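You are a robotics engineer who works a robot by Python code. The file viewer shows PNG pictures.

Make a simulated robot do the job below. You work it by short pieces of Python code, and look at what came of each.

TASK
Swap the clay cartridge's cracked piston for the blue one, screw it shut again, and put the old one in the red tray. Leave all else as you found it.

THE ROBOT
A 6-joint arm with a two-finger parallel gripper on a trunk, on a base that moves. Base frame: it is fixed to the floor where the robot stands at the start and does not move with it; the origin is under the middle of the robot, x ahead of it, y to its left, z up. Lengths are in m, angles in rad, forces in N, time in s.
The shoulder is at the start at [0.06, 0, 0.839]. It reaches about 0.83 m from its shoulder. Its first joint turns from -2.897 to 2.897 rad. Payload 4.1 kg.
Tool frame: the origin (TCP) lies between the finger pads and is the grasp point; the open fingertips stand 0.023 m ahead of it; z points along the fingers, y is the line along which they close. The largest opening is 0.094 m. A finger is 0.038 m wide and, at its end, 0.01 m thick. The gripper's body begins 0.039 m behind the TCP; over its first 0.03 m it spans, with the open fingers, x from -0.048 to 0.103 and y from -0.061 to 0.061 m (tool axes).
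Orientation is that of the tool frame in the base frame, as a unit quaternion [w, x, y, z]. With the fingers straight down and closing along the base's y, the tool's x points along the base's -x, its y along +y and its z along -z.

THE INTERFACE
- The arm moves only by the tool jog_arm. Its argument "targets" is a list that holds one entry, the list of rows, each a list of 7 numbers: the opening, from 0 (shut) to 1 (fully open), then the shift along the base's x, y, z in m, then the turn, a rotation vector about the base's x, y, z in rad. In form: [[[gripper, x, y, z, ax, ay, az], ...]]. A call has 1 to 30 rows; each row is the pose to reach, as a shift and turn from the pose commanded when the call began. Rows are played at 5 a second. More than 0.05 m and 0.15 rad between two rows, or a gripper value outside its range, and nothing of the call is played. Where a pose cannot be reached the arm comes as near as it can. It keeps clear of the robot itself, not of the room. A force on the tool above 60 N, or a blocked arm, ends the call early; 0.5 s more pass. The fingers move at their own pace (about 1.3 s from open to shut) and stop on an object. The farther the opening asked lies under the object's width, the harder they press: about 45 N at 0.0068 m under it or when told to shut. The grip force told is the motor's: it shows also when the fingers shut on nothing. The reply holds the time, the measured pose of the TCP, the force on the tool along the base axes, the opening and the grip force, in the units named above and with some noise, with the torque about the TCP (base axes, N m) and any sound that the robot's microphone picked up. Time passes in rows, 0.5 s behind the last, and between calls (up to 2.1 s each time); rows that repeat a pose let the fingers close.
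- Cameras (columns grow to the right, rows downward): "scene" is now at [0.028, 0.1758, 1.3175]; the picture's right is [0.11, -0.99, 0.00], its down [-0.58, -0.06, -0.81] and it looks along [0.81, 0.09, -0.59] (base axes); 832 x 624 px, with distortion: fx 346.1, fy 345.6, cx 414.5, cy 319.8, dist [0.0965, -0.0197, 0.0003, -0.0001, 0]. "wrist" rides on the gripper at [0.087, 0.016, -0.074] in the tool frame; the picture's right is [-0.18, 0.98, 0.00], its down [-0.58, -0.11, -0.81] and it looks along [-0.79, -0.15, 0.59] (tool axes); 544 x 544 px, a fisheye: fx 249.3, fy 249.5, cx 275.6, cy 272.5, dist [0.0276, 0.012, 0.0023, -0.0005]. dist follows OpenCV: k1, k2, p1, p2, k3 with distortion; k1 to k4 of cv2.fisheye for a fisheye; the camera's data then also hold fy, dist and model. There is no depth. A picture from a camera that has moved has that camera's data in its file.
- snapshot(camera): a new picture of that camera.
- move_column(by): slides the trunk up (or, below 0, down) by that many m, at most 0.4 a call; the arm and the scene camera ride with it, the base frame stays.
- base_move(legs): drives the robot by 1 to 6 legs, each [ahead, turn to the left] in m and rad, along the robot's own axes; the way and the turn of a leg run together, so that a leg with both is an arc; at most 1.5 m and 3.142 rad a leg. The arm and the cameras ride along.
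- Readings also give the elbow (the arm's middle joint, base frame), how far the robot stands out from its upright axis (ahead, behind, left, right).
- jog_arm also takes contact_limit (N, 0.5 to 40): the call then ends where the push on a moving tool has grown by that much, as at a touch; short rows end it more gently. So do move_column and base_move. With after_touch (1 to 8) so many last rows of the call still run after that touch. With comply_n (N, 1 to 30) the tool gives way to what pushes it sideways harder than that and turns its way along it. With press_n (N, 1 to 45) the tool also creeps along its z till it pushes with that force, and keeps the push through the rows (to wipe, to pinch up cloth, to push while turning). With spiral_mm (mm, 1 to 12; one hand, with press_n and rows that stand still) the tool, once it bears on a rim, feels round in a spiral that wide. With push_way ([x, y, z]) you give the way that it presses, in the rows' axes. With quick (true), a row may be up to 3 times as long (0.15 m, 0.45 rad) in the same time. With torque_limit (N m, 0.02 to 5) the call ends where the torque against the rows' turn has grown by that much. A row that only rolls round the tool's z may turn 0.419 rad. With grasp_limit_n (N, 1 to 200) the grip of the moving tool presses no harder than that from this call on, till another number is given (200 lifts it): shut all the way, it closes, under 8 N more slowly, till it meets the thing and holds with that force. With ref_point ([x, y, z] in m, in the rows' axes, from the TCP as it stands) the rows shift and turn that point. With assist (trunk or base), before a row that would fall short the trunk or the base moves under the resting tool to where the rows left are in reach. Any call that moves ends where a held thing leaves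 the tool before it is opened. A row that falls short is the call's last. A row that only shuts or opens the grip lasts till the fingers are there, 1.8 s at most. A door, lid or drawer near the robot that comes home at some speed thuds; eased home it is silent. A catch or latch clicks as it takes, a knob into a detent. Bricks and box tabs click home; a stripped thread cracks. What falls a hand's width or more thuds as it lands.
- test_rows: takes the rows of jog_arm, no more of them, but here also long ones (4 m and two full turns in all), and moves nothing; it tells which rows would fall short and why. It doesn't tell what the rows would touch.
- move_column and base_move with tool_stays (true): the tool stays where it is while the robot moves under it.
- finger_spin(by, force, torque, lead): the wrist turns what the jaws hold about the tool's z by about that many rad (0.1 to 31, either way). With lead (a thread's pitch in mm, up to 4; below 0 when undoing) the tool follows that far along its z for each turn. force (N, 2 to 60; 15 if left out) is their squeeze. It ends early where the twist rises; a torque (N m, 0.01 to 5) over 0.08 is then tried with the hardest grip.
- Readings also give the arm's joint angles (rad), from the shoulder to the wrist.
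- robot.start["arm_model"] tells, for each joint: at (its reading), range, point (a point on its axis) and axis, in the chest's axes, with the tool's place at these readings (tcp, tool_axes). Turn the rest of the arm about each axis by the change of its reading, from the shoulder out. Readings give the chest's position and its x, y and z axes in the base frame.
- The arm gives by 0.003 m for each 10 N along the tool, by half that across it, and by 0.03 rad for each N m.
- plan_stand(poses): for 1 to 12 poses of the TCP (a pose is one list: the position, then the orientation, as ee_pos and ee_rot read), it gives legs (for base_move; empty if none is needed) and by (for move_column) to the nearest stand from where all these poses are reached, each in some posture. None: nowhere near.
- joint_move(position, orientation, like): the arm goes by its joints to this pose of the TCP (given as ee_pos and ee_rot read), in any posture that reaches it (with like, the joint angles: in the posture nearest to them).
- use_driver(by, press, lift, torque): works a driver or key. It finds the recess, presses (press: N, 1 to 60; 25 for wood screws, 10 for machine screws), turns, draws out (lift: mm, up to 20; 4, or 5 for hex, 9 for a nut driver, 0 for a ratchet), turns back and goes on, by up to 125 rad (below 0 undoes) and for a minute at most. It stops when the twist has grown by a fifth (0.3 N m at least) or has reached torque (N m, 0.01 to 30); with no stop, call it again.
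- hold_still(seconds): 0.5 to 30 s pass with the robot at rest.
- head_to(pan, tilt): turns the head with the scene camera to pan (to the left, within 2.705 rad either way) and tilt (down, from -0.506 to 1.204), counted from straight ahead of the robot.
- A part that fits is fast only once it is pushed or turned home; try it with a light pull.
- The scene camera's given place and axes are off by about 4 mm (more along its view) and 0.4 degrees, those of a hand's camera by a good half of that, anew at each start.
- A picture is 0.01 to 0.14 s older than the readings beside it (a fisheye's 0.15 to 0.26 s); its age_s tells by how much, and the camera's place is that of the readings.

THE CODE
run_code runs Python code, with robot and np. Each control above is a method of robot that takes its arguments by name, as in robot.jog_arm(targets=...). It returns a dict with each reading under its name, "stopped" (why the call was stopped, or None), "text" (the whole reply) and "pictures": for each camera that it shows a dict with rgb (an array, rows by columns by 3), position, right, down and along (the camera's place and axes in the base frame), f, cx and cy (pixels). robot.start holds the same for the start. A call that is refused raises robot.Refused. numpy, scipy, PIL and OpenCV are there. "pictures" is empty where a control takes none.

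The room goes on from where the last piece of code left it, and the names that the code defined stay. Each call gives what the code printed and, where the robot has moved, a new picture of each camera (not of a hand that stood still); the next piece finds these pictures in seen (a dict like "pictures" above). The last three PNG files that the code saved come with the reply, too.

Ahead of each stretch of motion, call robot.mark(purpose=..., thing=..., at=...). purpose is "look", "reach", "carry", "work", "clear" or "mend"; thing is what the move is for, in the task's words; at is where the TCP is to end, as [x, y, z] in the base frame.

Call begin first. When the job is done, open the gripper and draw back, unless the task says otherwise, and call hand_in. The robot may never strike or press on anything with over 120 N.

Request:
begin()

```text
The code runs in /workdir/runs/start0.
time_s: 0.0
ee_pos: [0.4066, -0.0161, 1.0314]
ee_rot: [0.0, 0.0, 1.0, -0.001]
ft_force: [-0.5, 0.1, -0.9]
torque: [0.02, 0.01, 0.03]
finger_gap: 0.0941
gripper_force: 0.1
joint angles: [0.045, -0.075, 0.0, 1.588, 0.0, 1.628, -0.045]
elbow: [0.0708, -0.0038, 1.1534]
trunk travel left (down, up): [-0.269, 0.321]
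robot x, y, heading: [-0.0032, 0.0006, 0.006]
stands out: [0.455, 0.255, 0.286, 0.268]
chest position: [0.0, -0.0004, 0.8395]
chest axes: [[1.0, 0.0, 0.0], [0.0, 1.0, -0.0001], [0.0, 0.0001, 1.0]]
head pan, tilt: [0.106, 0.627]
at 0 s; pictures: scene, wrist
```

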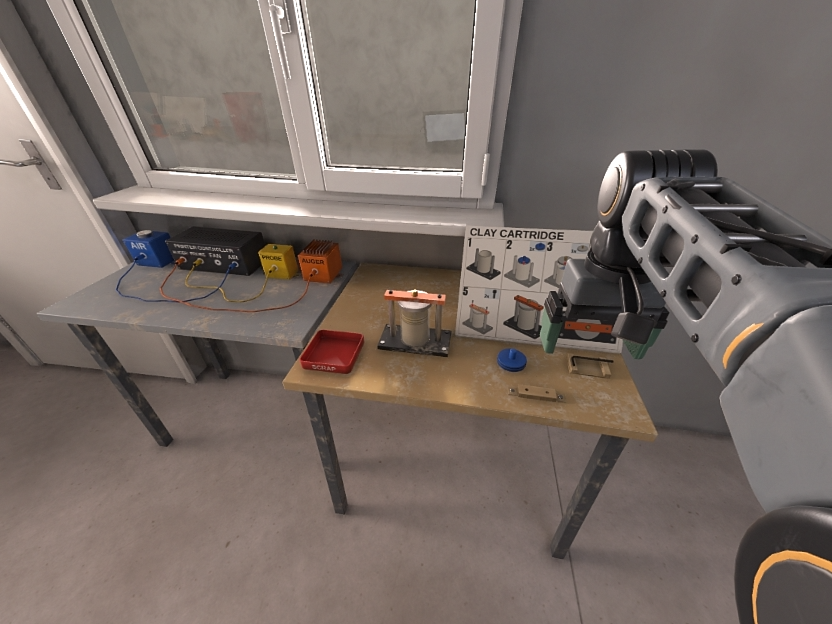

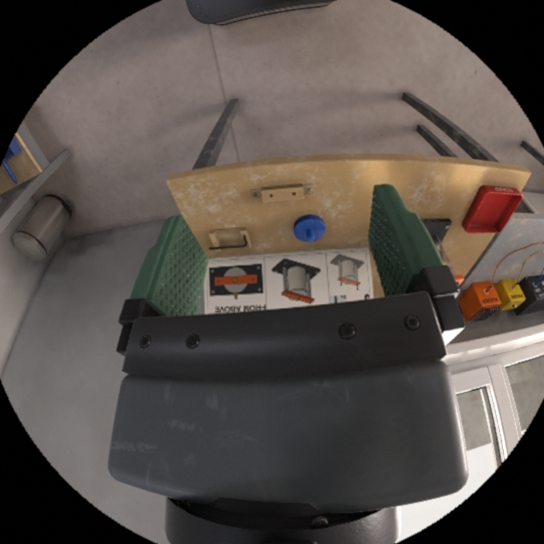

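```python
import numpy as np, cv2, json
from PIL import Image
print(robot.start.keys())
print(robot.start['text'])
print(robot.start['arm_model'])
for k,p in robot.start['pictures'].items():
    print(k,{a:b for a,b in p.items() if a!='rgb'})
def crop(p,box,s,name):
    im=Image.fromarray(np.asarray(p['rgb'] if isinstance(p,dict) else p).astype(np.uint8)).crop(box)
    im=im.resize((int(im.width*s),int(im.height*s)),Image.LANCZOS); im.save(name)
p=robot.start['pictures']['scene']
crop(p,(360,265,480,375),8,'a.png')
crop(p,(440,215,640,415),5,'b.png')
crop(robot.start['pictures']['wrist'],(180,160,400,330),5,'c.png')
```

```text
dict_keys(['stopped', 'text', 'time_s', 'ee_pos', 'ee_rot', 'ft_force', 'torque', 'finger_gap', 'gripper_force', 'joint angles', 'elbow', 'trunk travel left (down, up)', 'robot x, y, heading', 'stands out', 'chest position', 'chest axes', 'head pan, tilt', 'pictures', 'arm_model'])
time_s: 0.0
ee_pos: [0.4066, -0.0161, 1.0314]
ee_rot: [0.0, 0.0, 1.0, -0.001]
ft_force: [-0.5, 0.1, -0.9]
torque: [0.02, 0.01, 0.03]
finger_gap: 0.0941
gripper_force: 0.1
joint angles: [0.045, -0.075, 0.0, 1.588, 0.0, 1.628, -0.045]
elbow: [0.0708, -0.0038, 1.1534]
trunk travel left (down, up): [-0.269, 0.321]
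robot x, y, heading: [-0.0032, 0.0006, 0.006]
stands out: [0.455, 0.255, 0.286, 0.268]
chest position: [0.0, -0.0004, 0.8395]
chest axes: [[1.0, 0.0, 0.0], [0.0, 1.0, -0.0001], [0.0, 0.0001, 1.0]]
head pan, tilt: [0.106, 0.627]
{'at': [0.04538, -0.07435, 0.0, 1.5879, 0.0, 1.62787, -0.04538], 'range': [[-2.86234, 2.86234], [-1.46608, 2.05949], [0.0, 0.0], [0.03491, 2.56563], [-2.86234, 2.86234], [-2.00713, 2.00713], [-3.00197, 3.00197]], 'point': [[0.06, 0.0, -0.1608], [0.06, 0.0, 0.0001], [0.0531, 0.0003, 0.0935], [0.073, -0.0007, 0.3141], [0.1784, -0.0054, 0.3564], [0.4068, -0.0158, 0.3695], [0.4068, -0.0158, 0.2995]], 'axis': [[0.0, 0.0001, -1.0], [0.0454, 0.999, 0.0001], [0.0, 0.0, 0.0], [0.0454, 0.999, 0.0001], [0.9973, -0.0453, 0.0571], [0.0454, 0.999, 0.0], [0.0, 0.0, -1.0]], 'slides': [False, False, False, False, False, False, False], 'tcp': [0.4068, -0.0158, 0.1925], 'tool_axes': [[-1.0, 0.0, 0.0], [0.0, 1.0, 0.0], [0.0, 0.0, -1.0]]}
scene {'position': array([0.028 , 0.1758, 1.3175]), 'right': array([ 1.058e-01, -9.944e-01,  1.000e-04]), 'down': array([-0.5835, -0.0621, -0.8097]), 'along': array([ 0.8052,  0.0856, -0.5868]), 'f': 346.1, 'cx': 414.5, 'cy': 319.8, 'fy': 345.6, 'dist': array([ 0.0965, -0.0197,  0.0003, -0.0001,  0.    ]), 'model': 'radial', 'age_s': 0.039}
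wrist {'position': array([ 3.205e-01, -3.000e-04,  1.105e+00]), 'right': array([ 0.1842,  0.9829, -0.0016]), 'down': array([ 0.5817, -0.1077,  0.8062]), 'along': array([ 0.7923, -0.1494, -0.5916]), 'f': 249.3, 'cx': 275.6, 'cy': 272.5, 'fy': 249.5, 'dist': array([ 0.0276,  0.012 ,  0.0023, -0.0005]), 'model': 'fisheye', 'age_s': 0.185}
at 0 s; pictures: a.png, b.png, c.png
```

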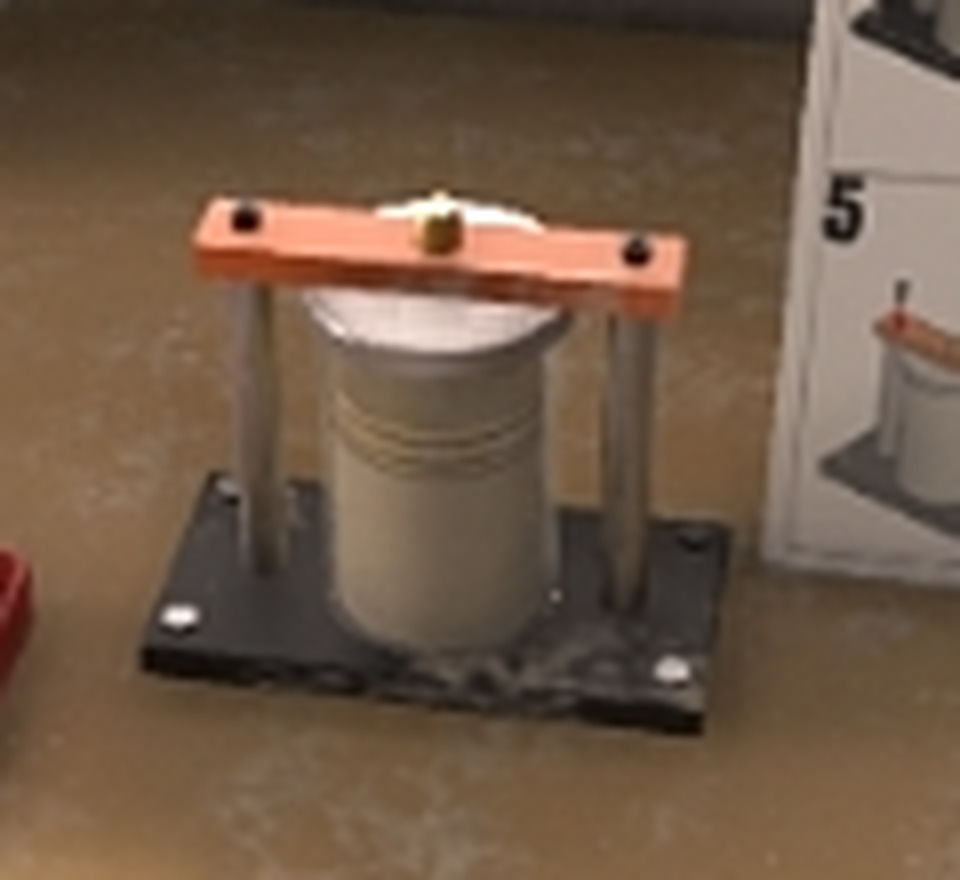

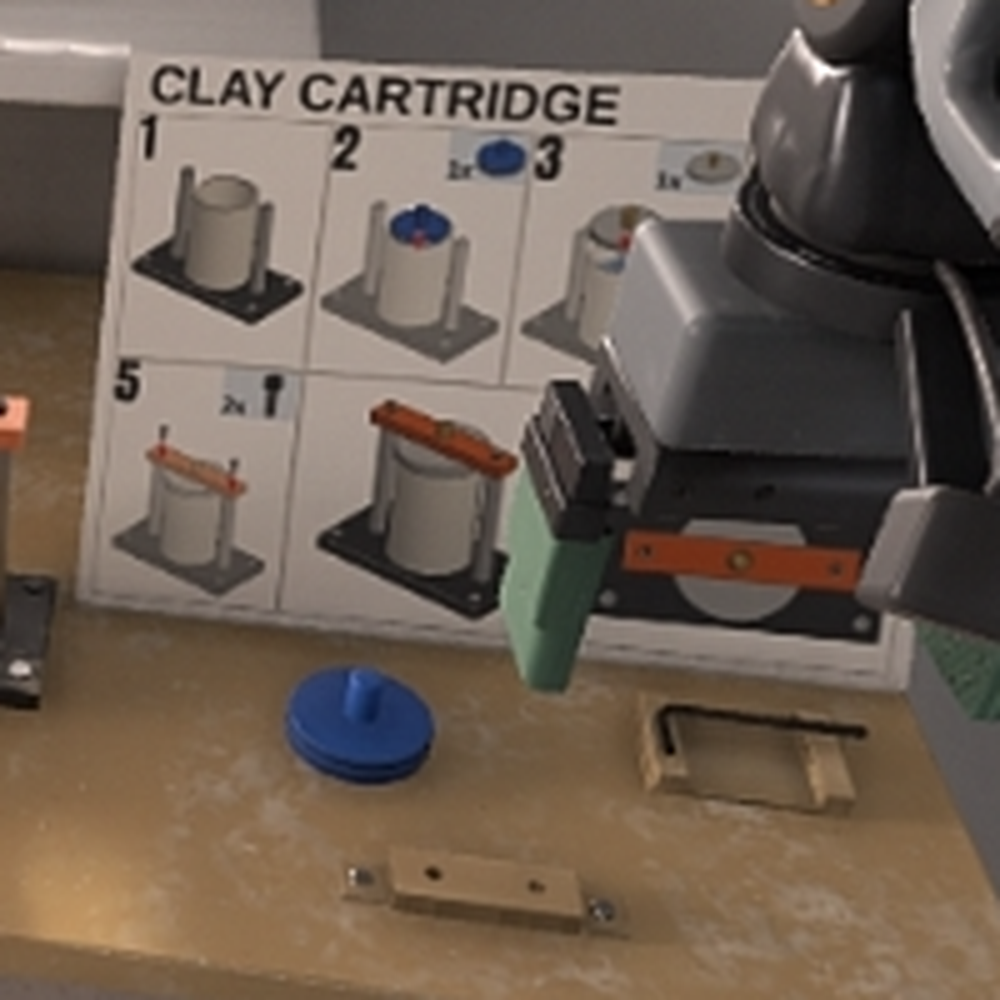

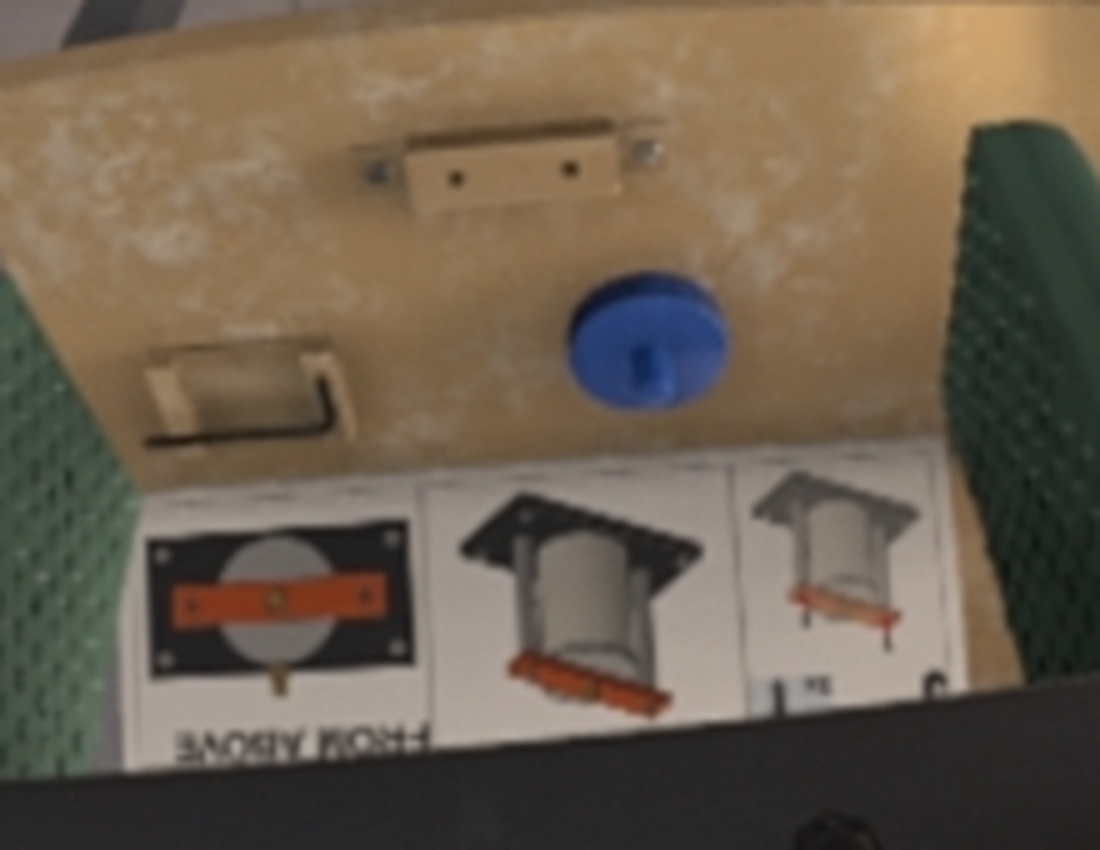

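```python
from scipy.spatial.transform import Rotation as Rot
from scipy.optimize import least_squares
np.set_printoptions(precision=4,suppress=True)
def K(p): return np.array([[p['f'],0,p['cx']],[0,p.get('fy',p['f']),p['cy']],[0,0,1.]])
def Rc(p):
    M=np.array([p['right'],p['down'],p['along']],float).T
    u,s,vt=np.linalg.svd(M); return u@vt
def ray(p,uv):
    uv=np.array(uv,float).reshape(-1,1,2)
    if p['model']=='fisheye': n=cv2.fisheye.undistortPoints(uv,K(p),np.array(p['dist'],float))
    else: n=cv2.undistortPointsIter(uv,K(p),np.array(p['dist'],float),None,None,(3,50,1e-9))
    n=n.reshape(-1,2); d=np.c_[n,np.ones(len(n))]@Rc(p).T
    d/=np.linalg.norm(d,axis=1)[:,None]
    return d[0] if len(d)==1 else d
def proj(p,X):
    X=np.array(X,float).reshape(-1,3); c=(X-p['position'])@Rc(p)
    if p['model']=='fisheye':
        r=np.hypot(c[:,0],c[:,1]); th=np.arctan2(r,c[:,2]); k=p['dist']
        td=th*(1+k[0]*th**2+k[1]*th**4+k[2]*th**6+k[3]*th**8)
        uv=np.c_[p['f']*td*c[:,0]/np.maximum(r,1e-12)+p['cx'],p['fy']*td*c[:,1]/np.maximum(r,1e-12)+p['cy']]
    else: uv=cv2.projectPoints(c,np.zeros(3),np.zeros(3),K(p),np.array(p['dist'],float))[0].reshape(-1,2)
    return uv[0] if len(uv)==1 else uv
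def onz(p,uv,z):
    d=ray(p,uv); return p['position']+d*((z-p['position'][2])/d[...,2])[...,None]
def tri(*obs):
    A=np.zeros((3,3));b=np.zeros(3)
    for p,uv in obs:
        d=ray(p,uv);M=np.eye(3)-np.outer(d,d);A+=M;b+=M@p['position']
    X=np.linalg.solve(A,b)
    return X,[np.round(proj(p,X)-uv,1) for p,uv in obs]
S0=robot.start['pictures']['scene'];W0=robot.start['pictures']['wrist']
def un(box,s,uv): return np.array([box[0]+(uv[0])/s-0.5,box[1]+(uv[1])/s-0.5])
b=lambda *uv:un((440,215),5,uv); c=lambda *uv:un((180,160),5,uv); a=lambda *uv:un((360,265),8,uv)
for n,s,w in [('hole1',b(433,873),c(570,168)),('hole2',b(536,886),c(457,178)),('keyend',b(864,732),c(146,443)),('keybend',b(664,711),c(328,425)),('keytip',b(671,752),c(322,378)),('pistontop',b(365,675),c(656,395)),('bolt',b(362,877),c(648,152)),('bolt',b(601,910),c(379,172)),('tablecorner',(657,435),(167,179)),('tablecorner',(283,382),(531,172))]:
    print(n,*tri((S0,s),(W0,w)))
```

```text
hole1 [ 0.5911 -0.0162  0.7322] [array([1. , 1.3]), array([1.3, 1.3])]
hole2 [ 0.5814 -0.0561  0.7409] [array([1., 1.]), array([1.2, 0.9])]
keyend [ 0.6175 -0.1765  0.8135] [array([0.8, 0.3]), array([0.8, 0.1])]
keybend [ 0.6821 -0.1299  0.7586] [array([1.1, 1.4]), array([1.3, 1.3])]
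keytip [ 0.6483 -0.1226  0.7644] [array([1.1, 1.1]), array([1.2, 1. ])]
pistontop [0.6971 0.004  0.7527] [array([0.6, 1.9]), array([1. , 2.1])]
bolt [0.5963 0.0124 0.7208] [array([0.7, 1.1]), array([1. , 1.2])]
bolt [ 0.5787 -0.0842  0.7329] [array([1.2, 0.9]), array([1.3, 0.8])]
tablecorner [ 0.5049 -0.2358  0.7338] [array([-1.6, -0. ]), array([-1.3,  0.4])]
tablecorner [0.5822 0.5497 0.7042] [array([0.1, 0.7]), array([0.2, 0.6])]
at 0 s; pictures: none, as the robot has not moved
```

```python
def snap(cam,n=1):
    ps=[robot.snapshot(camera=cam)['pictures'][cam] for i in range(n)]
    p=dict(ps[-1]); p['rgb']=np.mean([q['rgb'].astype(float) for q in ps],0)
    for k in ['position','right','down','along']: p[k]=np.mean([q[k] for q in ps],0)
    return p
import time;t=time.time()
S0=snap('scene',6); W0=snap('wrist',6); print(time.time()-t)
print(onz(S0,(341,513),0),onz(S0,(558,558),0))
for z in (0.70,0.72,0.74):
    print(z,[onz(S0,uv,z)[:2] for uv in [(283,382),(657,435),(455,336),(622,353),(378,349),(448,356)]], onz(W0,(167,179),z)[:2], onz(W0,(531,172),z)[:2])
crop(S0,(555,340,625,390),14,'a.png')
crop(W0,(200,215,260,260),16,'b.png')
```

```text
8.032637119293213
[0.6276 0.5055 0.    ] [ 0.5749 -0.2341  0.    ]
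0.7 [array([0.5881, 0.5533]), array([ 0.5328, -0.2627]), array([0.8091, 0.1427]), array([ 0.7856, -0.289 ]), array([0.7301, 0.3502]), array([0.7218, 0.1602])] [ 0.5217 -0.2541] [0.5832 0.5536]
0.72 [array([0.5699, 0.5411]), array([ 0.5165, -0.2485]), array([0.7838, 0.1438]), array([ 0.7611, -0.274 ]), array([0.7074, 0.3446]), array([0.6993, 0.1607])] [ 0.5118 -0.2415] [0.5703 0.5262]
0.74 [array([0.5518, 0.5288]), array([ 0.5001, -0.2343]), array([0.7585, 0.1448]), array([ 0.7366, -0.2589]), array([0.6846, 0.3389]), array([0.6769, 0.1612])] [ 0.5018 -0.229 ] [0.5573 0.4989]
at 0 s; pictures: a.png, b.png
```

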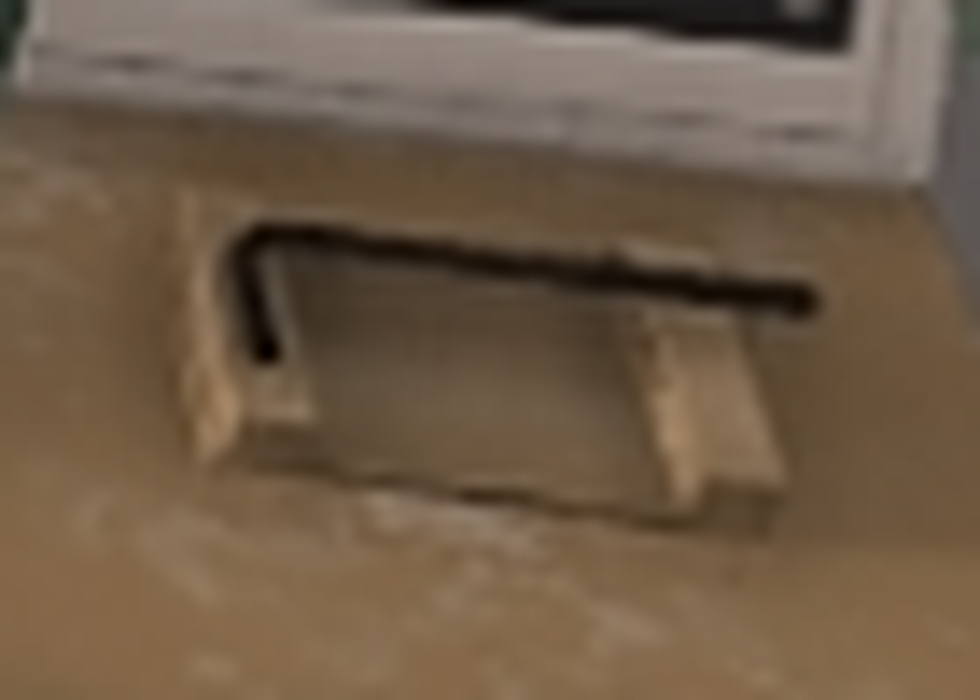

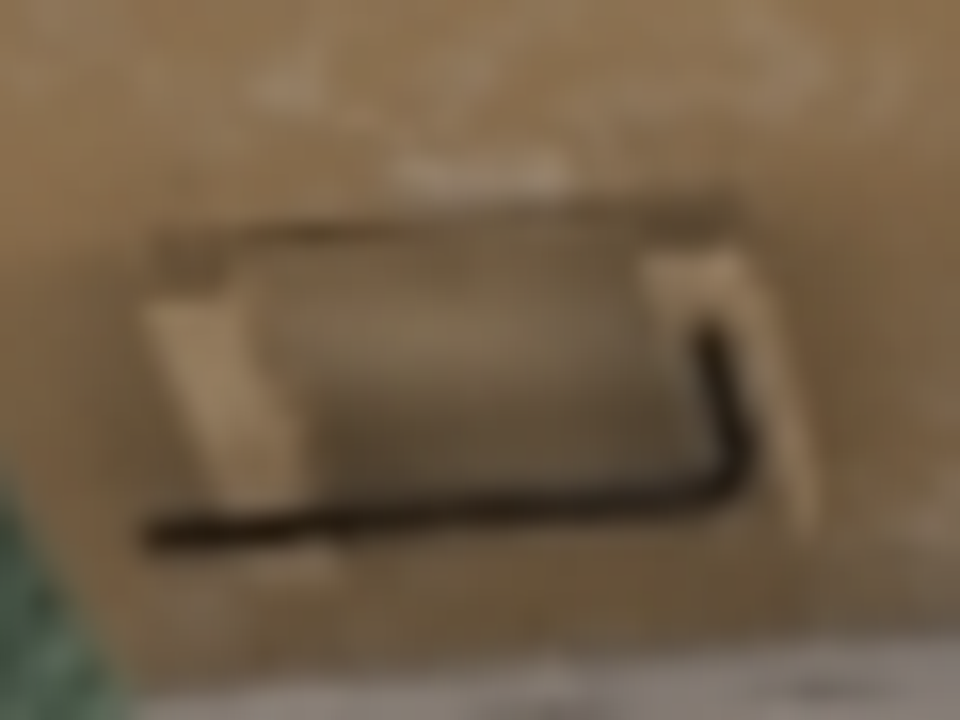

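```python
robot.mark(purpose="reach",thing="clay cartridge",at=[0.607,-0.016,1.031])
r=robot.base_move(legs=[[0.2,0.0]]);print(r['text'])
S1=snap('scene',6);W1=snap('wrist',6)
crop(S1,(330,320,490,460),7,'a.png')
crop(W1,(160,70,420,320),4,'b.png')
crop(S1,(460,250,760,520),4,'c.png')
```

```text
time_s: 1.6
ee_pos: [0.6056, -0.0201, 1.0322]
ee_rot: [-0.001, 0.002, 1.0, 0.0]
ft_force: [0.1, -0.8, 0.0]
torque: [-0.03, 0.01, 0.02]
finger_gap: 0.0941
gripper_force: 0.0
joint angles: [0.045, -0.075, 0.0, 1.588, 0.0, 1.628, -0.045]
elbow: [0.2749, -0.0015, 1.1516]
trunk travel left (down, up): [-0.269, 0.321]
robot x, y, heading: [0.2002, -0.0016, -0.008]
stands out: [0.455, 0.255, 0.286, 0.268]
chest position: [0.2001, -0.0002, 0.8385]
chest axes: [[1.0, -0.006, 0.0002], [0.006, 1.0, -0.0001], [-0.0002, 0.0001, 1.0]]
head pan, tilt: [0.106, 0.627]
at 2 s; pictures: scene, wrist, a.png, b.png, c.png
```

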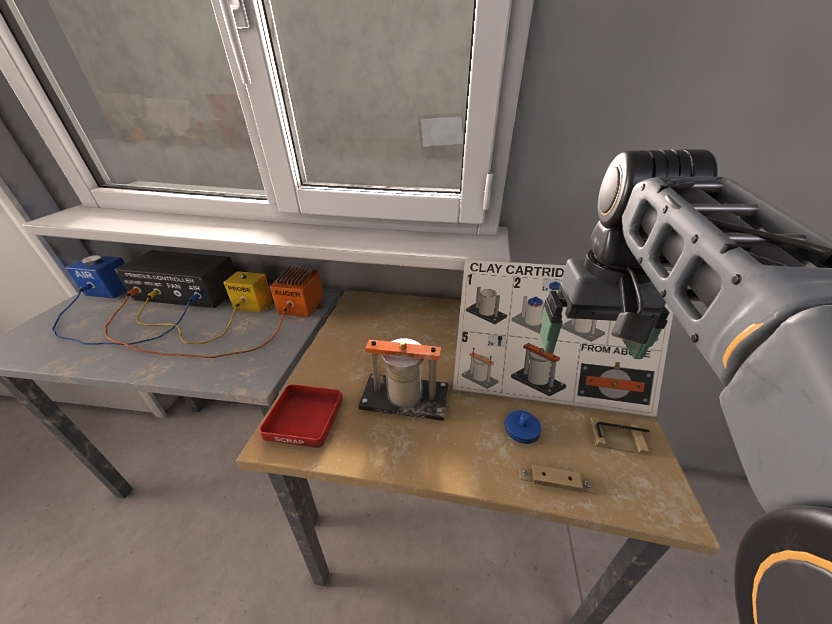

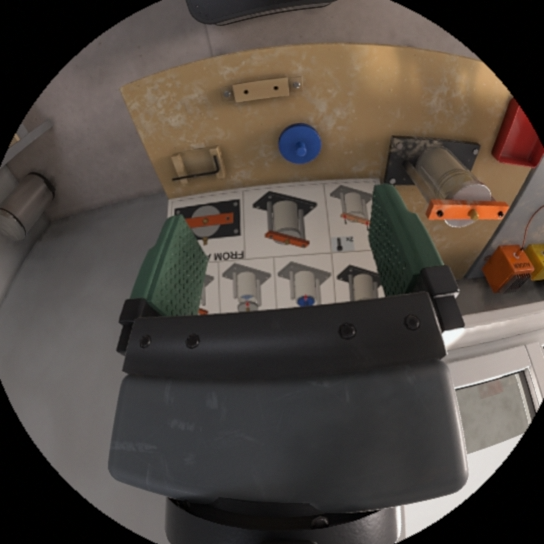

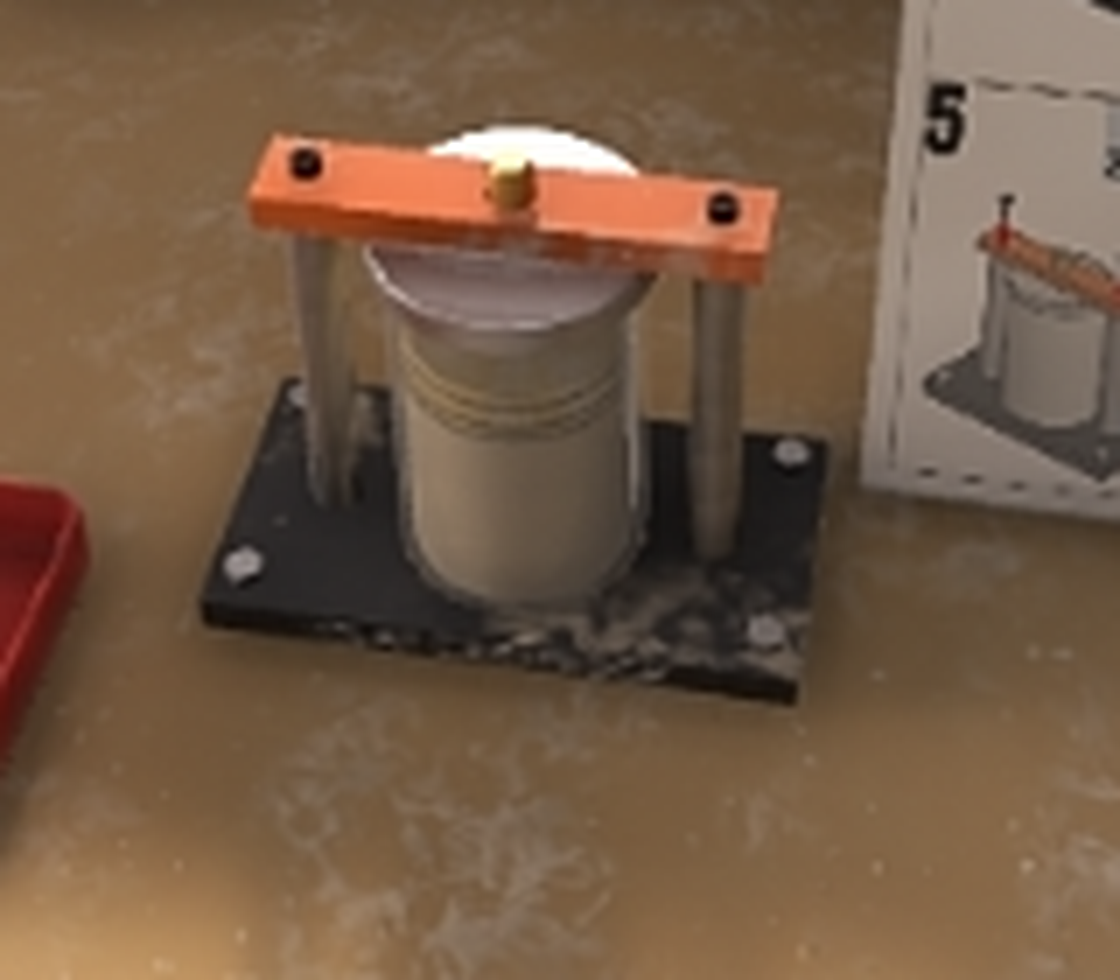

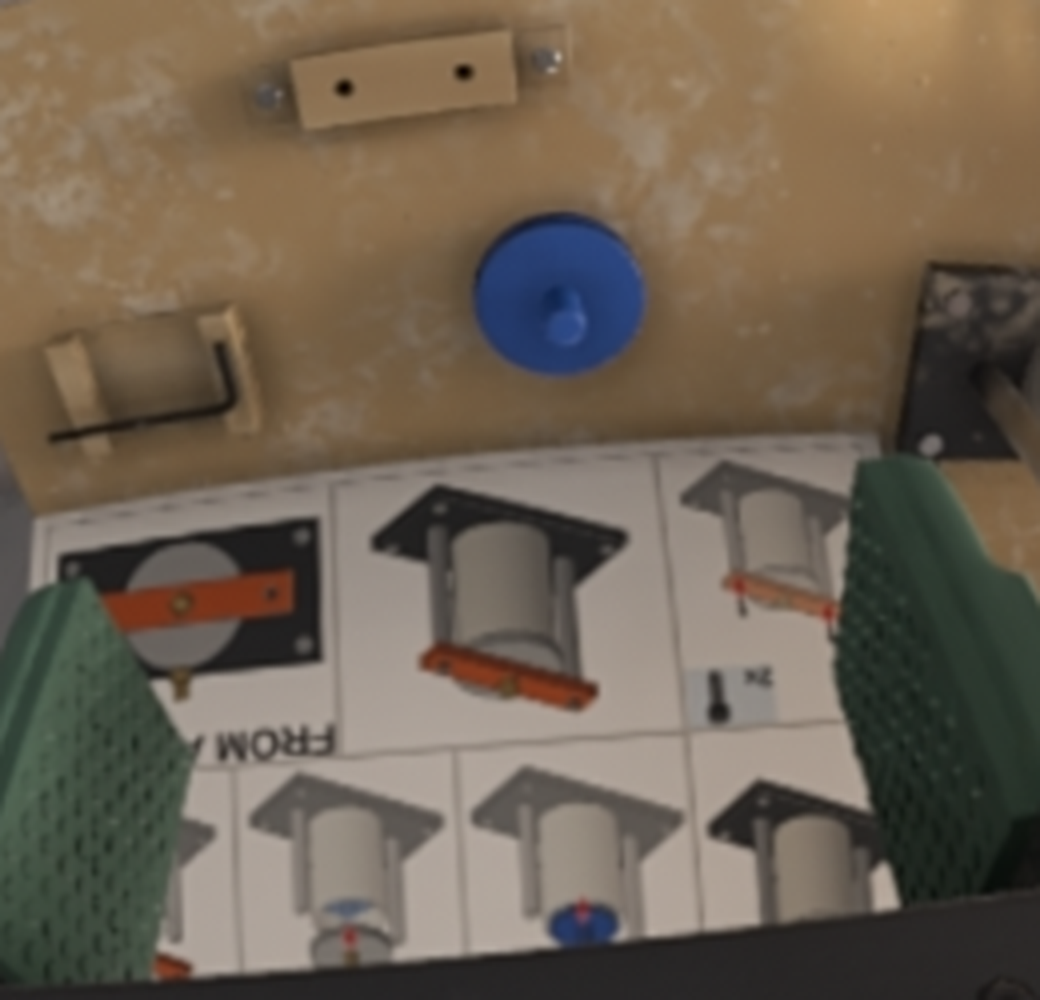

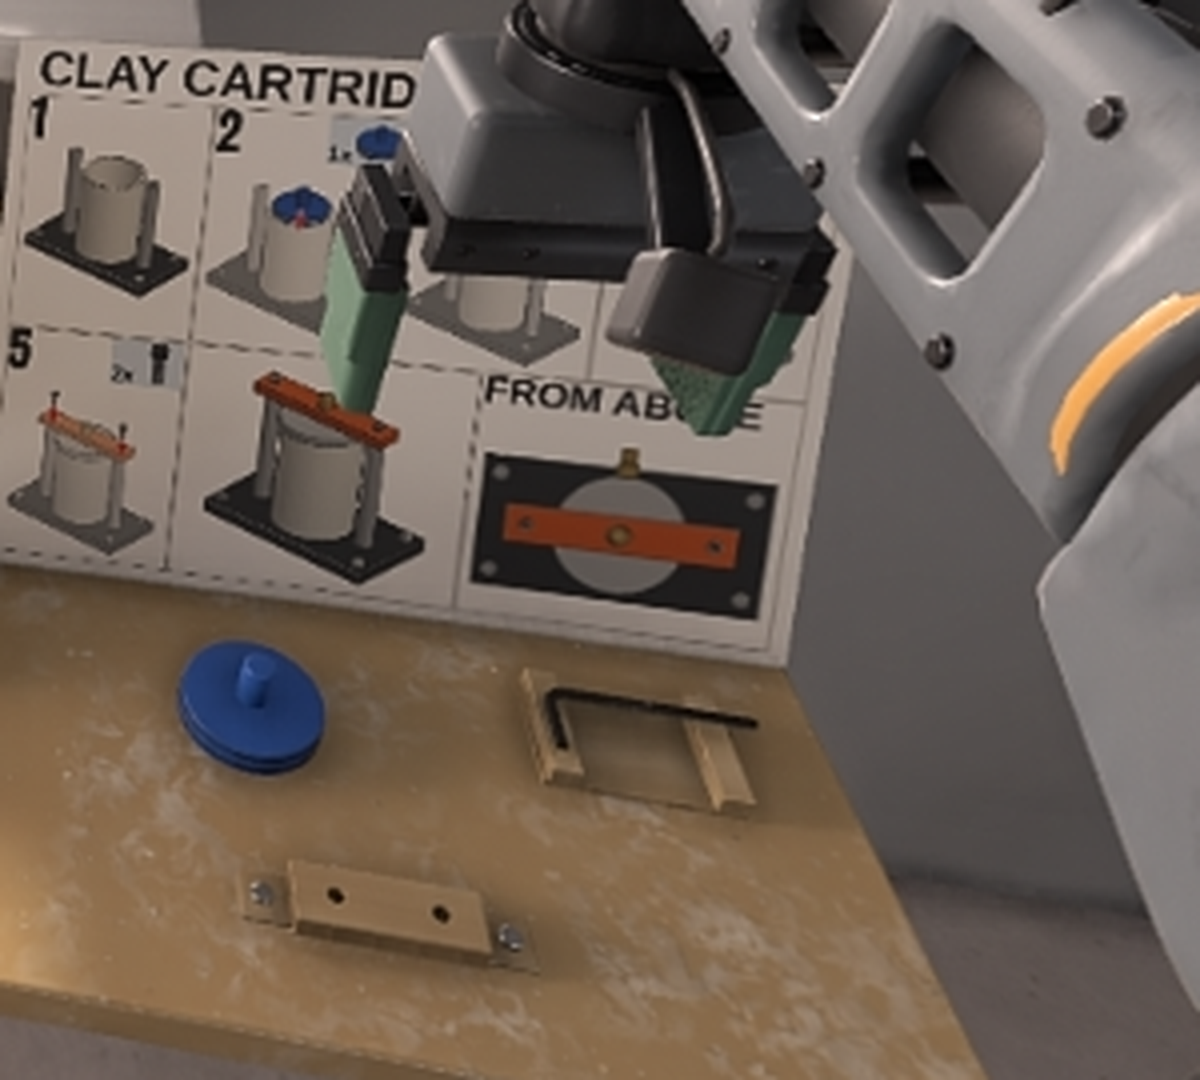

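```python
rs=[robot.snapshot(camera='wrist') for i in range(4)]
print(rs[0]['text'],rs[0].keys())
for q in rs: print(q['pictures']['wrist']['position'],q['pictures']['wrist']['along'],q.get('ee_pos'))
print(S1['position'],S1['along'],S1['right'])
a1=lambda *uv:un((330,320),7,uv); b1=lambda *uv:un((160,70),4,uv); c1=lambda *uv:un((460,250),4,uv)
for n,s,w,s1,w1 in [('hole1',b(433,873),c(570,168),c1(335,895),b1(464,72)),('hole2',b(536,886),c(457,178),c1(442,914),b1(345,88)),('keyend',b(864,732),c(146,443),c1(756,723),b1(50,438)),('keybend',b(664,711),c(328,425),c1(549,691),b1(232,406)),('keytip',b(671,752),c(322,378),c1(563,747),b1(221,343)),('pistontop',b(365,675),c(656,395),c1(258,664),b1(565,326)),('bolt',b(362,877),c(648,152),c1(260,892),b1(546,60)),('bolt',b(601,910),c(379,172),c1(510,938),b1(270,96))]:
    print(n,*tri((S0,s),(W0,w),(S1,s1),(W1,w1)), tri((W0,w),(W1,w1))[0], tri((S0,s),(S1,s1))[0])
crop(W1,(380,125,520,235),8,'a.png')
crop(W1,(165,135,235,195),14,'b.png')
crop(S1,(580,405,660,465),13,'c.png')
```

```text
taken dict_keys(['stopped', 'text', 'taken', 'pictures'])
[ 0.5206 -0.0015  1.1047] [ 0.7902 -0.1546 -0.593 ] None
[ 0.5206 -0.0015  1.1047] [ 0.7902 -0.1546 -0.593 ] None
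[ 0.5206 -0.0015  1.1047] [ 0.7902 -0.1546 -0.593 ] None
[ 0.5206 -0.0015  1.1047] [ 0.7902 -0.1546 -0.593 ] None
[0.2284 0.1751 1.3175] [ 0.8058  0.0808 -0.5866] [ 0.0998 -0.995   0.0001]
hole1 [ 0.5993 -0.0175  0.7244] [array([0.3, 1. ]), array([1. , 2.4]), array([0.2, 1.6]), array([-0.1,  0. ])] [ 0.6016 -0.0184  0.7131] [ 0.6018 -0.0173  0.725 ]
hole2 [ 0.5952 -0.06    0.7265] [array([0.1, 1. ]), array([0.7, 2.5]), array([-0.1,  1.5]), array([-0.6, -0.2])] [ 0.5983 -0.0617  0.7136] [ 0.5977 -0.0605  0.7269]
keyend [ 0.7058 -0.2278  0.7348] [array([-0.4,  1.2]), array([0.6, 2.6]), array([-0.4,  2.4]), array([-1.2,  0.9])] [ 0.7126 -0.2347  0.7191] [ 0.7138 -0.2325  0.732 ]
keybend [ 0.716  -0.1424  0.7301] [array([-0.2,  1.1]), array([1. , 2.7]), array([0.5, 2.6]), array([-0.6,  0.9])] [ 0.7225 -0.1472  0.7147] [ 0.7282 -0.1475  0.7233]
keytip [ 0.6833 -0.1363  0.7326] [array([-0.4,  1.1]), array([0.8, 2.5]), array([-0.1,  1.8]), array([-1.2,  0.4])] [ 0.6901 -0.1405  0.717 ] [ 0.6877 -0.1382  0.7323]
pistontop [0.6968 0.0039 0.754 ] [array([0.7, 1.6]), array([1. , 2.5]), array([0.5, 2. ]), array([1. , 1.2])] [0.6993 0.0026 0.7443] [0.6983 0.0056 0.7578]
bolt [0.6021 0.0121 0.7155] [array([0.2, 0.8]), array([0.8, 2. ]), array([0.5, 1.7]), array([0.1, 0.2])] [0.6035 0.0117 0.7065] [0.6062 0.0118 0.7138]
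bolt [ 0.5931 -0.0892  0.7175] [array([0.3, 0.9]), array([1. , 2.5]), array([-0.2,  1.8]), array([-0.9, -0.1])] [ 0.596  -0.0918  0.7042] [ 0.5968 -0.0902  0.7166]
at 2 s; pictures: a.png, b.png, c.png
```

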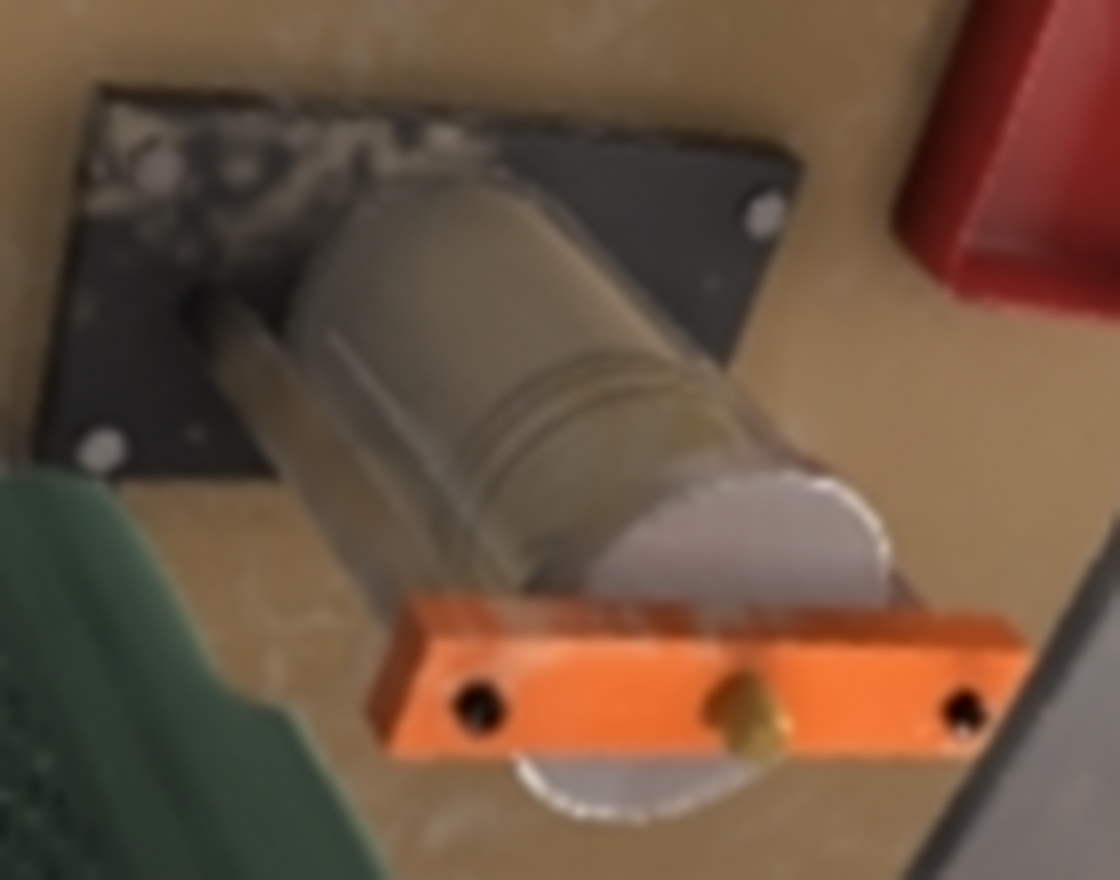

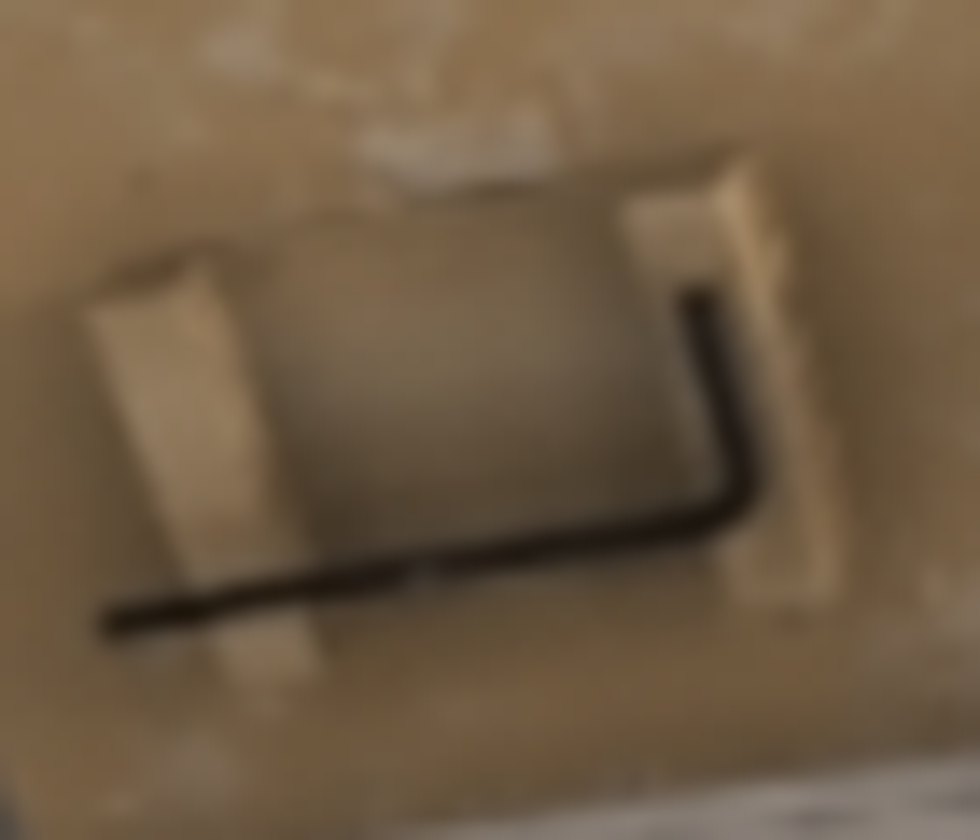

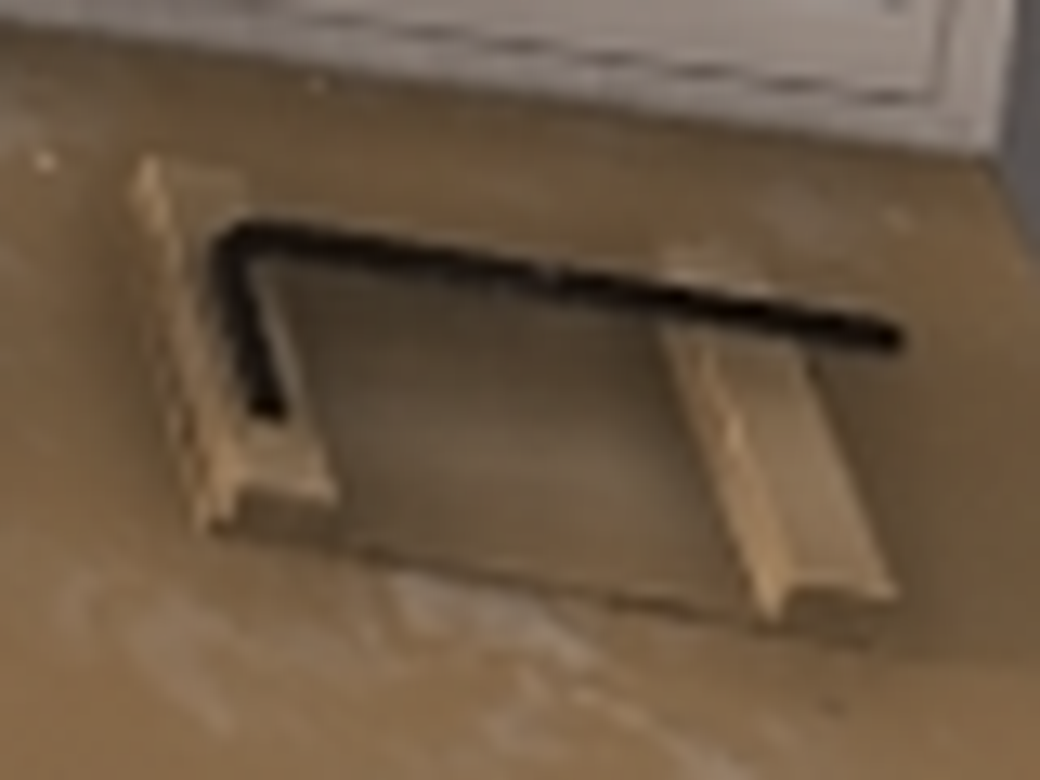

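```python
a2=lambda *uv:un((380,125),8,uv)
# nominal camera mount in tool frame, from the start (tool pose known there)
R0=np.diag([-1.,1,-1])
print(R0.T@Rc(W0), R0.T@(W0['position']-np.array([0.4068,-0.0158,1.0315])))
for n,obs in [('scrL',[(S0,a(245,216)),(S1,a1(306,164)),(W1,a2(964,711))]),('scrR',[(S0,a(637,250)),(S1,a1(723,209)),(W1,a2(480,707))]),
 ('brass top',[(S0,a(439,208)),(S1,a1(511,165)),(W1,a2(760,735))]),
 ('boltFL',[(S0,a(180,615)),(S1,a1(243,564)),(W1,a2(765,214))]),('boltFR',[(S0,a(673,668)),(S1,a1(767,631)),(W1,a2(157,168))]),('boltBR',[(S1,a1(790,453)),(W1,a2(102,450))]),
 ('barFR',[(S0,a(682,283)),(S1,a1(769,251)),(W1,a2(432,636))]),('barBR',[(S0,a(686,238)),(S1,a1(778,189)),(W1,a2(390,756))]),('barFL',[(S0,a(194,244)),(S1,a1(249,196)),(W1,a2(1033,653))]),('barFRlow',[(S1,a1(764,283)),(W1,a2(410,597))]),
 ('signTL',[(S0,b(130,55)),(S1,c1(20,40))]),('signBL',[(S0,a(763,565)),(S1,a1(862,487)),(W1,b1(878,435))]),
 ('trayFL',[(S0,(300,361)),(S1,(260,431))]),('trayBR',[(S0,(364,335)),(S1,(341,391))])]:
    print(n,*tri(*obs))
```

```text
[[-0.1842 -0.5817 -0.7923]
 [ 0.9829 -0.1077 -0.1494]
 [ 0.0016 -0.8062  0.5916]] [ 0.0863  0.0155 -0.0735]
scrL [0.7662 0.3149 0.8596] [array([0.5, 1.2]), array([-0.2,  0.5]), array([1. , 2.3])]
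scrR [0.7553 0.1909 0.862 ] [array([0.4, 1.2]), array([0.1, 0.6]), array([1.5, 2.7])]
brass top [0.7608 0.2528 0.869 ] [array([0.5, 1.5]), array([-0. ,  0.4]), array([1.4, 2.8])]
boltFL [0.7299 0.3363 0.7253] [array([0.6, 0.8]), array([-0.1,  0.5]), array([1.1, 1.6])]
boltFR [0.7155 0.1713 0.73  ] [array([0.6, 0.6]), array([0.2, 0.7]), array([1.5, 1.6])]
boltBR [0.7887 0.1661 0.7281] [array([0.4, 1.3]), array([0.8, 1.5])]
barFR [0.7387 0.1767 0.8615] [array([0.4, 1.2]), array([0.3, 0.8]), array([1.7, 3. ])]
barBR [0.7672 0.176  0.8604] [array([0.5, 1. ]), array([-0.1,  0.7]), array([1.3, 2.6])]
barFL [0.7533 0.3292 0.8569] [array([0.5, 1. ]), array([-0.2,  0.6]), array([0.9, 2.1])]
barFRlow [0.7398 0.1777 0.847 ] [array([0.3, 1.3]), array([0.7, 1.8])]
signTL [0.9241 0.1362 0.9808] [array([ 0.2, -0. ]), array([-0.2,  0. ])]
signBL [0.7864 0.1429 0.7195] [array([0.5, 0.5]), array([0.1, 0.6]), array([1. , 1.2])]
trayFL [0.6375 0.5254 0.7246] [array([0.3, 0.2]), array([-0.4, -0.2])]
trayBR [0.7434 0.3897 0.7352] [array([-0.3, -0.1]), array([0.4, 0.1])]
at 2 s; pictures: none, as the robot has not moved
```

```python
from scipy.interpolate import BSpline
Mw=R0.T@Rc(W0); tw=np.array([0.0866,0.016,-0.0737])
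LOG=[]; ST={}
def q2R(q): return Rot.from_quat([q[1],q[2],q[3],q[0]]).as_matrix()
def toolof(p):
    R=Rc(p)@Mw.T; return p['position']-R@tw,R
def Rz(a): return Rot.from_rotvec([0,0,a]).as_matrix()
def down(yaw): return Rz(yaw)@R0
def yawof(R): return Rot.from_matrix(R@R0.T).as_rotvec()
def after(r,quiet=False):
    w=r['pictures'].get('wrist') if r.get('pictures') else None
    if w is None: w=robot.snapshot(camera='wrist')['pictures']['wrist']
    ST['p'],ST['R']=toolof(w); ST['r']=r
    LOG.append(dict(ee=np.array(r['ee_pos']),q=np.array(r['ee_rot']),cp=w['position'],cR=Rc(w),j=r['joint angles']))
    skip=('elbow','trunk','robot x','stands','chest','head pan','ee_rot')
    if not quiet:
        print(' | '.join(l for l in r['text'].split('\n') if not l.startswith(skip)))
        print('  tool',ST['p'],'rot',yawof(ST['R']),'z',ST['R'][:,2],'cmd',ST.get('cp'))
    return r
def sync(): ST['cp'],ST['cR']=ST['p'].copy(),ST['R'].copy()
def mkrows(p,R=None,g=None,via=(),v=0.2,w=0.65,n=None,gspan=(0,1),rspan=(0,1),hold=0):
    p0,Rs,g0=ST['cp'],ST['cR'],ST['g']; R=Rs if R is None else R; g=g0 if g is None else g
    P=np.array([p0,*via,p],float); k=min(2,len(P)-1)
    kn=np.r_[[0]*k,np.linspace(0,1,len(P)-k+1),[1]*k]; u=np.linspace(0,1,400); C=BSpline(kn,P,k)(u)
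    s=np.r_[0,np.cumsum(np.linalg.norm(np.diff(C,axis=0),axis=1))]; L=s[-1]
    rv=Rot.from_matrix(R@Rs.T).as_rotvec()
    if n is None: n=int(max(2,np.ceil(1.3*max(L/v,np.linalg.norm(rv)/w/(rspan[1]-rspan[0]))/0.2)))
    t=np.linspace(0,1,401); vel=np.minimum(1,np.minimum(t,1-t)/0.23); f=np.r_[0,np.cumsum(vel[1:]+vel[:-1])]; f/=f[-1]
    rows=[]
    for x in np.interp(np.arange(1,n+1)/n,t,f):
        pos=np.array([np.interp(x*L,s,C[:,i]) for i in range(3)]) if L>1e-9 else p0
        fr=np.clip((x-rspan[0])/(rspan[1]-rspan[0]),0,1); fg=np.clip((x-gspan[0])/(gspan[1]-gspan[0]),0,1)
        rows.append([float(z) for z in [g0+(g-g0)*fg,*(pos-p0),*(rv*fr)]])
    return rows+[rows[-1]]*hold
def play(rows,quiet=False,**kw):
    r=robot.jog_arm(targets=[rows],**kw)
    l=rows[-1]; ST['cp']=ST['cp']+np.array(l[1:4]); ST['cR']=Rot.from_rotvec(l[4:]).as_matrix()@ST['cR']; ST['g']=l[0]
    after(r,quiet)
    if r['stopped'] or 'press_n' in kw or 'comply_n' in kw: sync(); print('  STOP:',r['stopped'])
    return r
def go(p,R=None,g=None,via=(),v=0.2,w=0.65,n=None,gspan=(0,1),rspan=(0,1),hold=0,**kw):
    return play(mkrows(p,R,g,via,v,w,n,gspan,rspan,hold),**kw)
def mark(pu,th,at): robot.mark(purpose=pu,thing=th,at=[float(x) for x in at])
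ST['p'],ST['R']=toolof(W1); sync(); ST['g']=1.0; ST['cR']=down(-0.006); print(ST['p'],yawof(ST['R']))
tgt=np.array([0.757,0.191,0.935])
rows=mkrows(tgt,down(-0.088),0.36,via=[[0.72,0.15,1.02]])
print(len(rows),robot.test_rows(targets=[rows])['text'])
mark('reach','right screw',[0.757,0.191,0.885])
r=play(rows)
S2=snap('scene',5);W2=snap('wrist',5)
crop(W2,(170,120,470,320),4,'a.png')
crop(S2,(445,250,685,430),5,'b.png')
```

```text
[ 0.607  -0.0181  1.0308] [ 0.001   0.0016 -0.0073]
10 every row is in reach
time_s: 4.3 | ee_pos: [0.7568, 0.1931, 0.9359] | ft_force: [-0.1, -0.4, 0.1] | torque: [0.0, 0.02, 0.01] | finger_gap: 0.0326 | gripper_force: 0.0 | joint angles: [-0.375, 0.559, 0.0, 1.035, 0.002, 1.546, 0.459] | joints allow a turn about the tool's z of: [2.443, -3.316]
  tool [0.7575 0.1924 0.9348] rot [ 0.0037  0.     -0.0896] z [ 0.0001  0.0037 -1.    ] cmd [0.757 0.191 0.935]
at 4 s; pictures: scene, wrist, a.png, b.png
```

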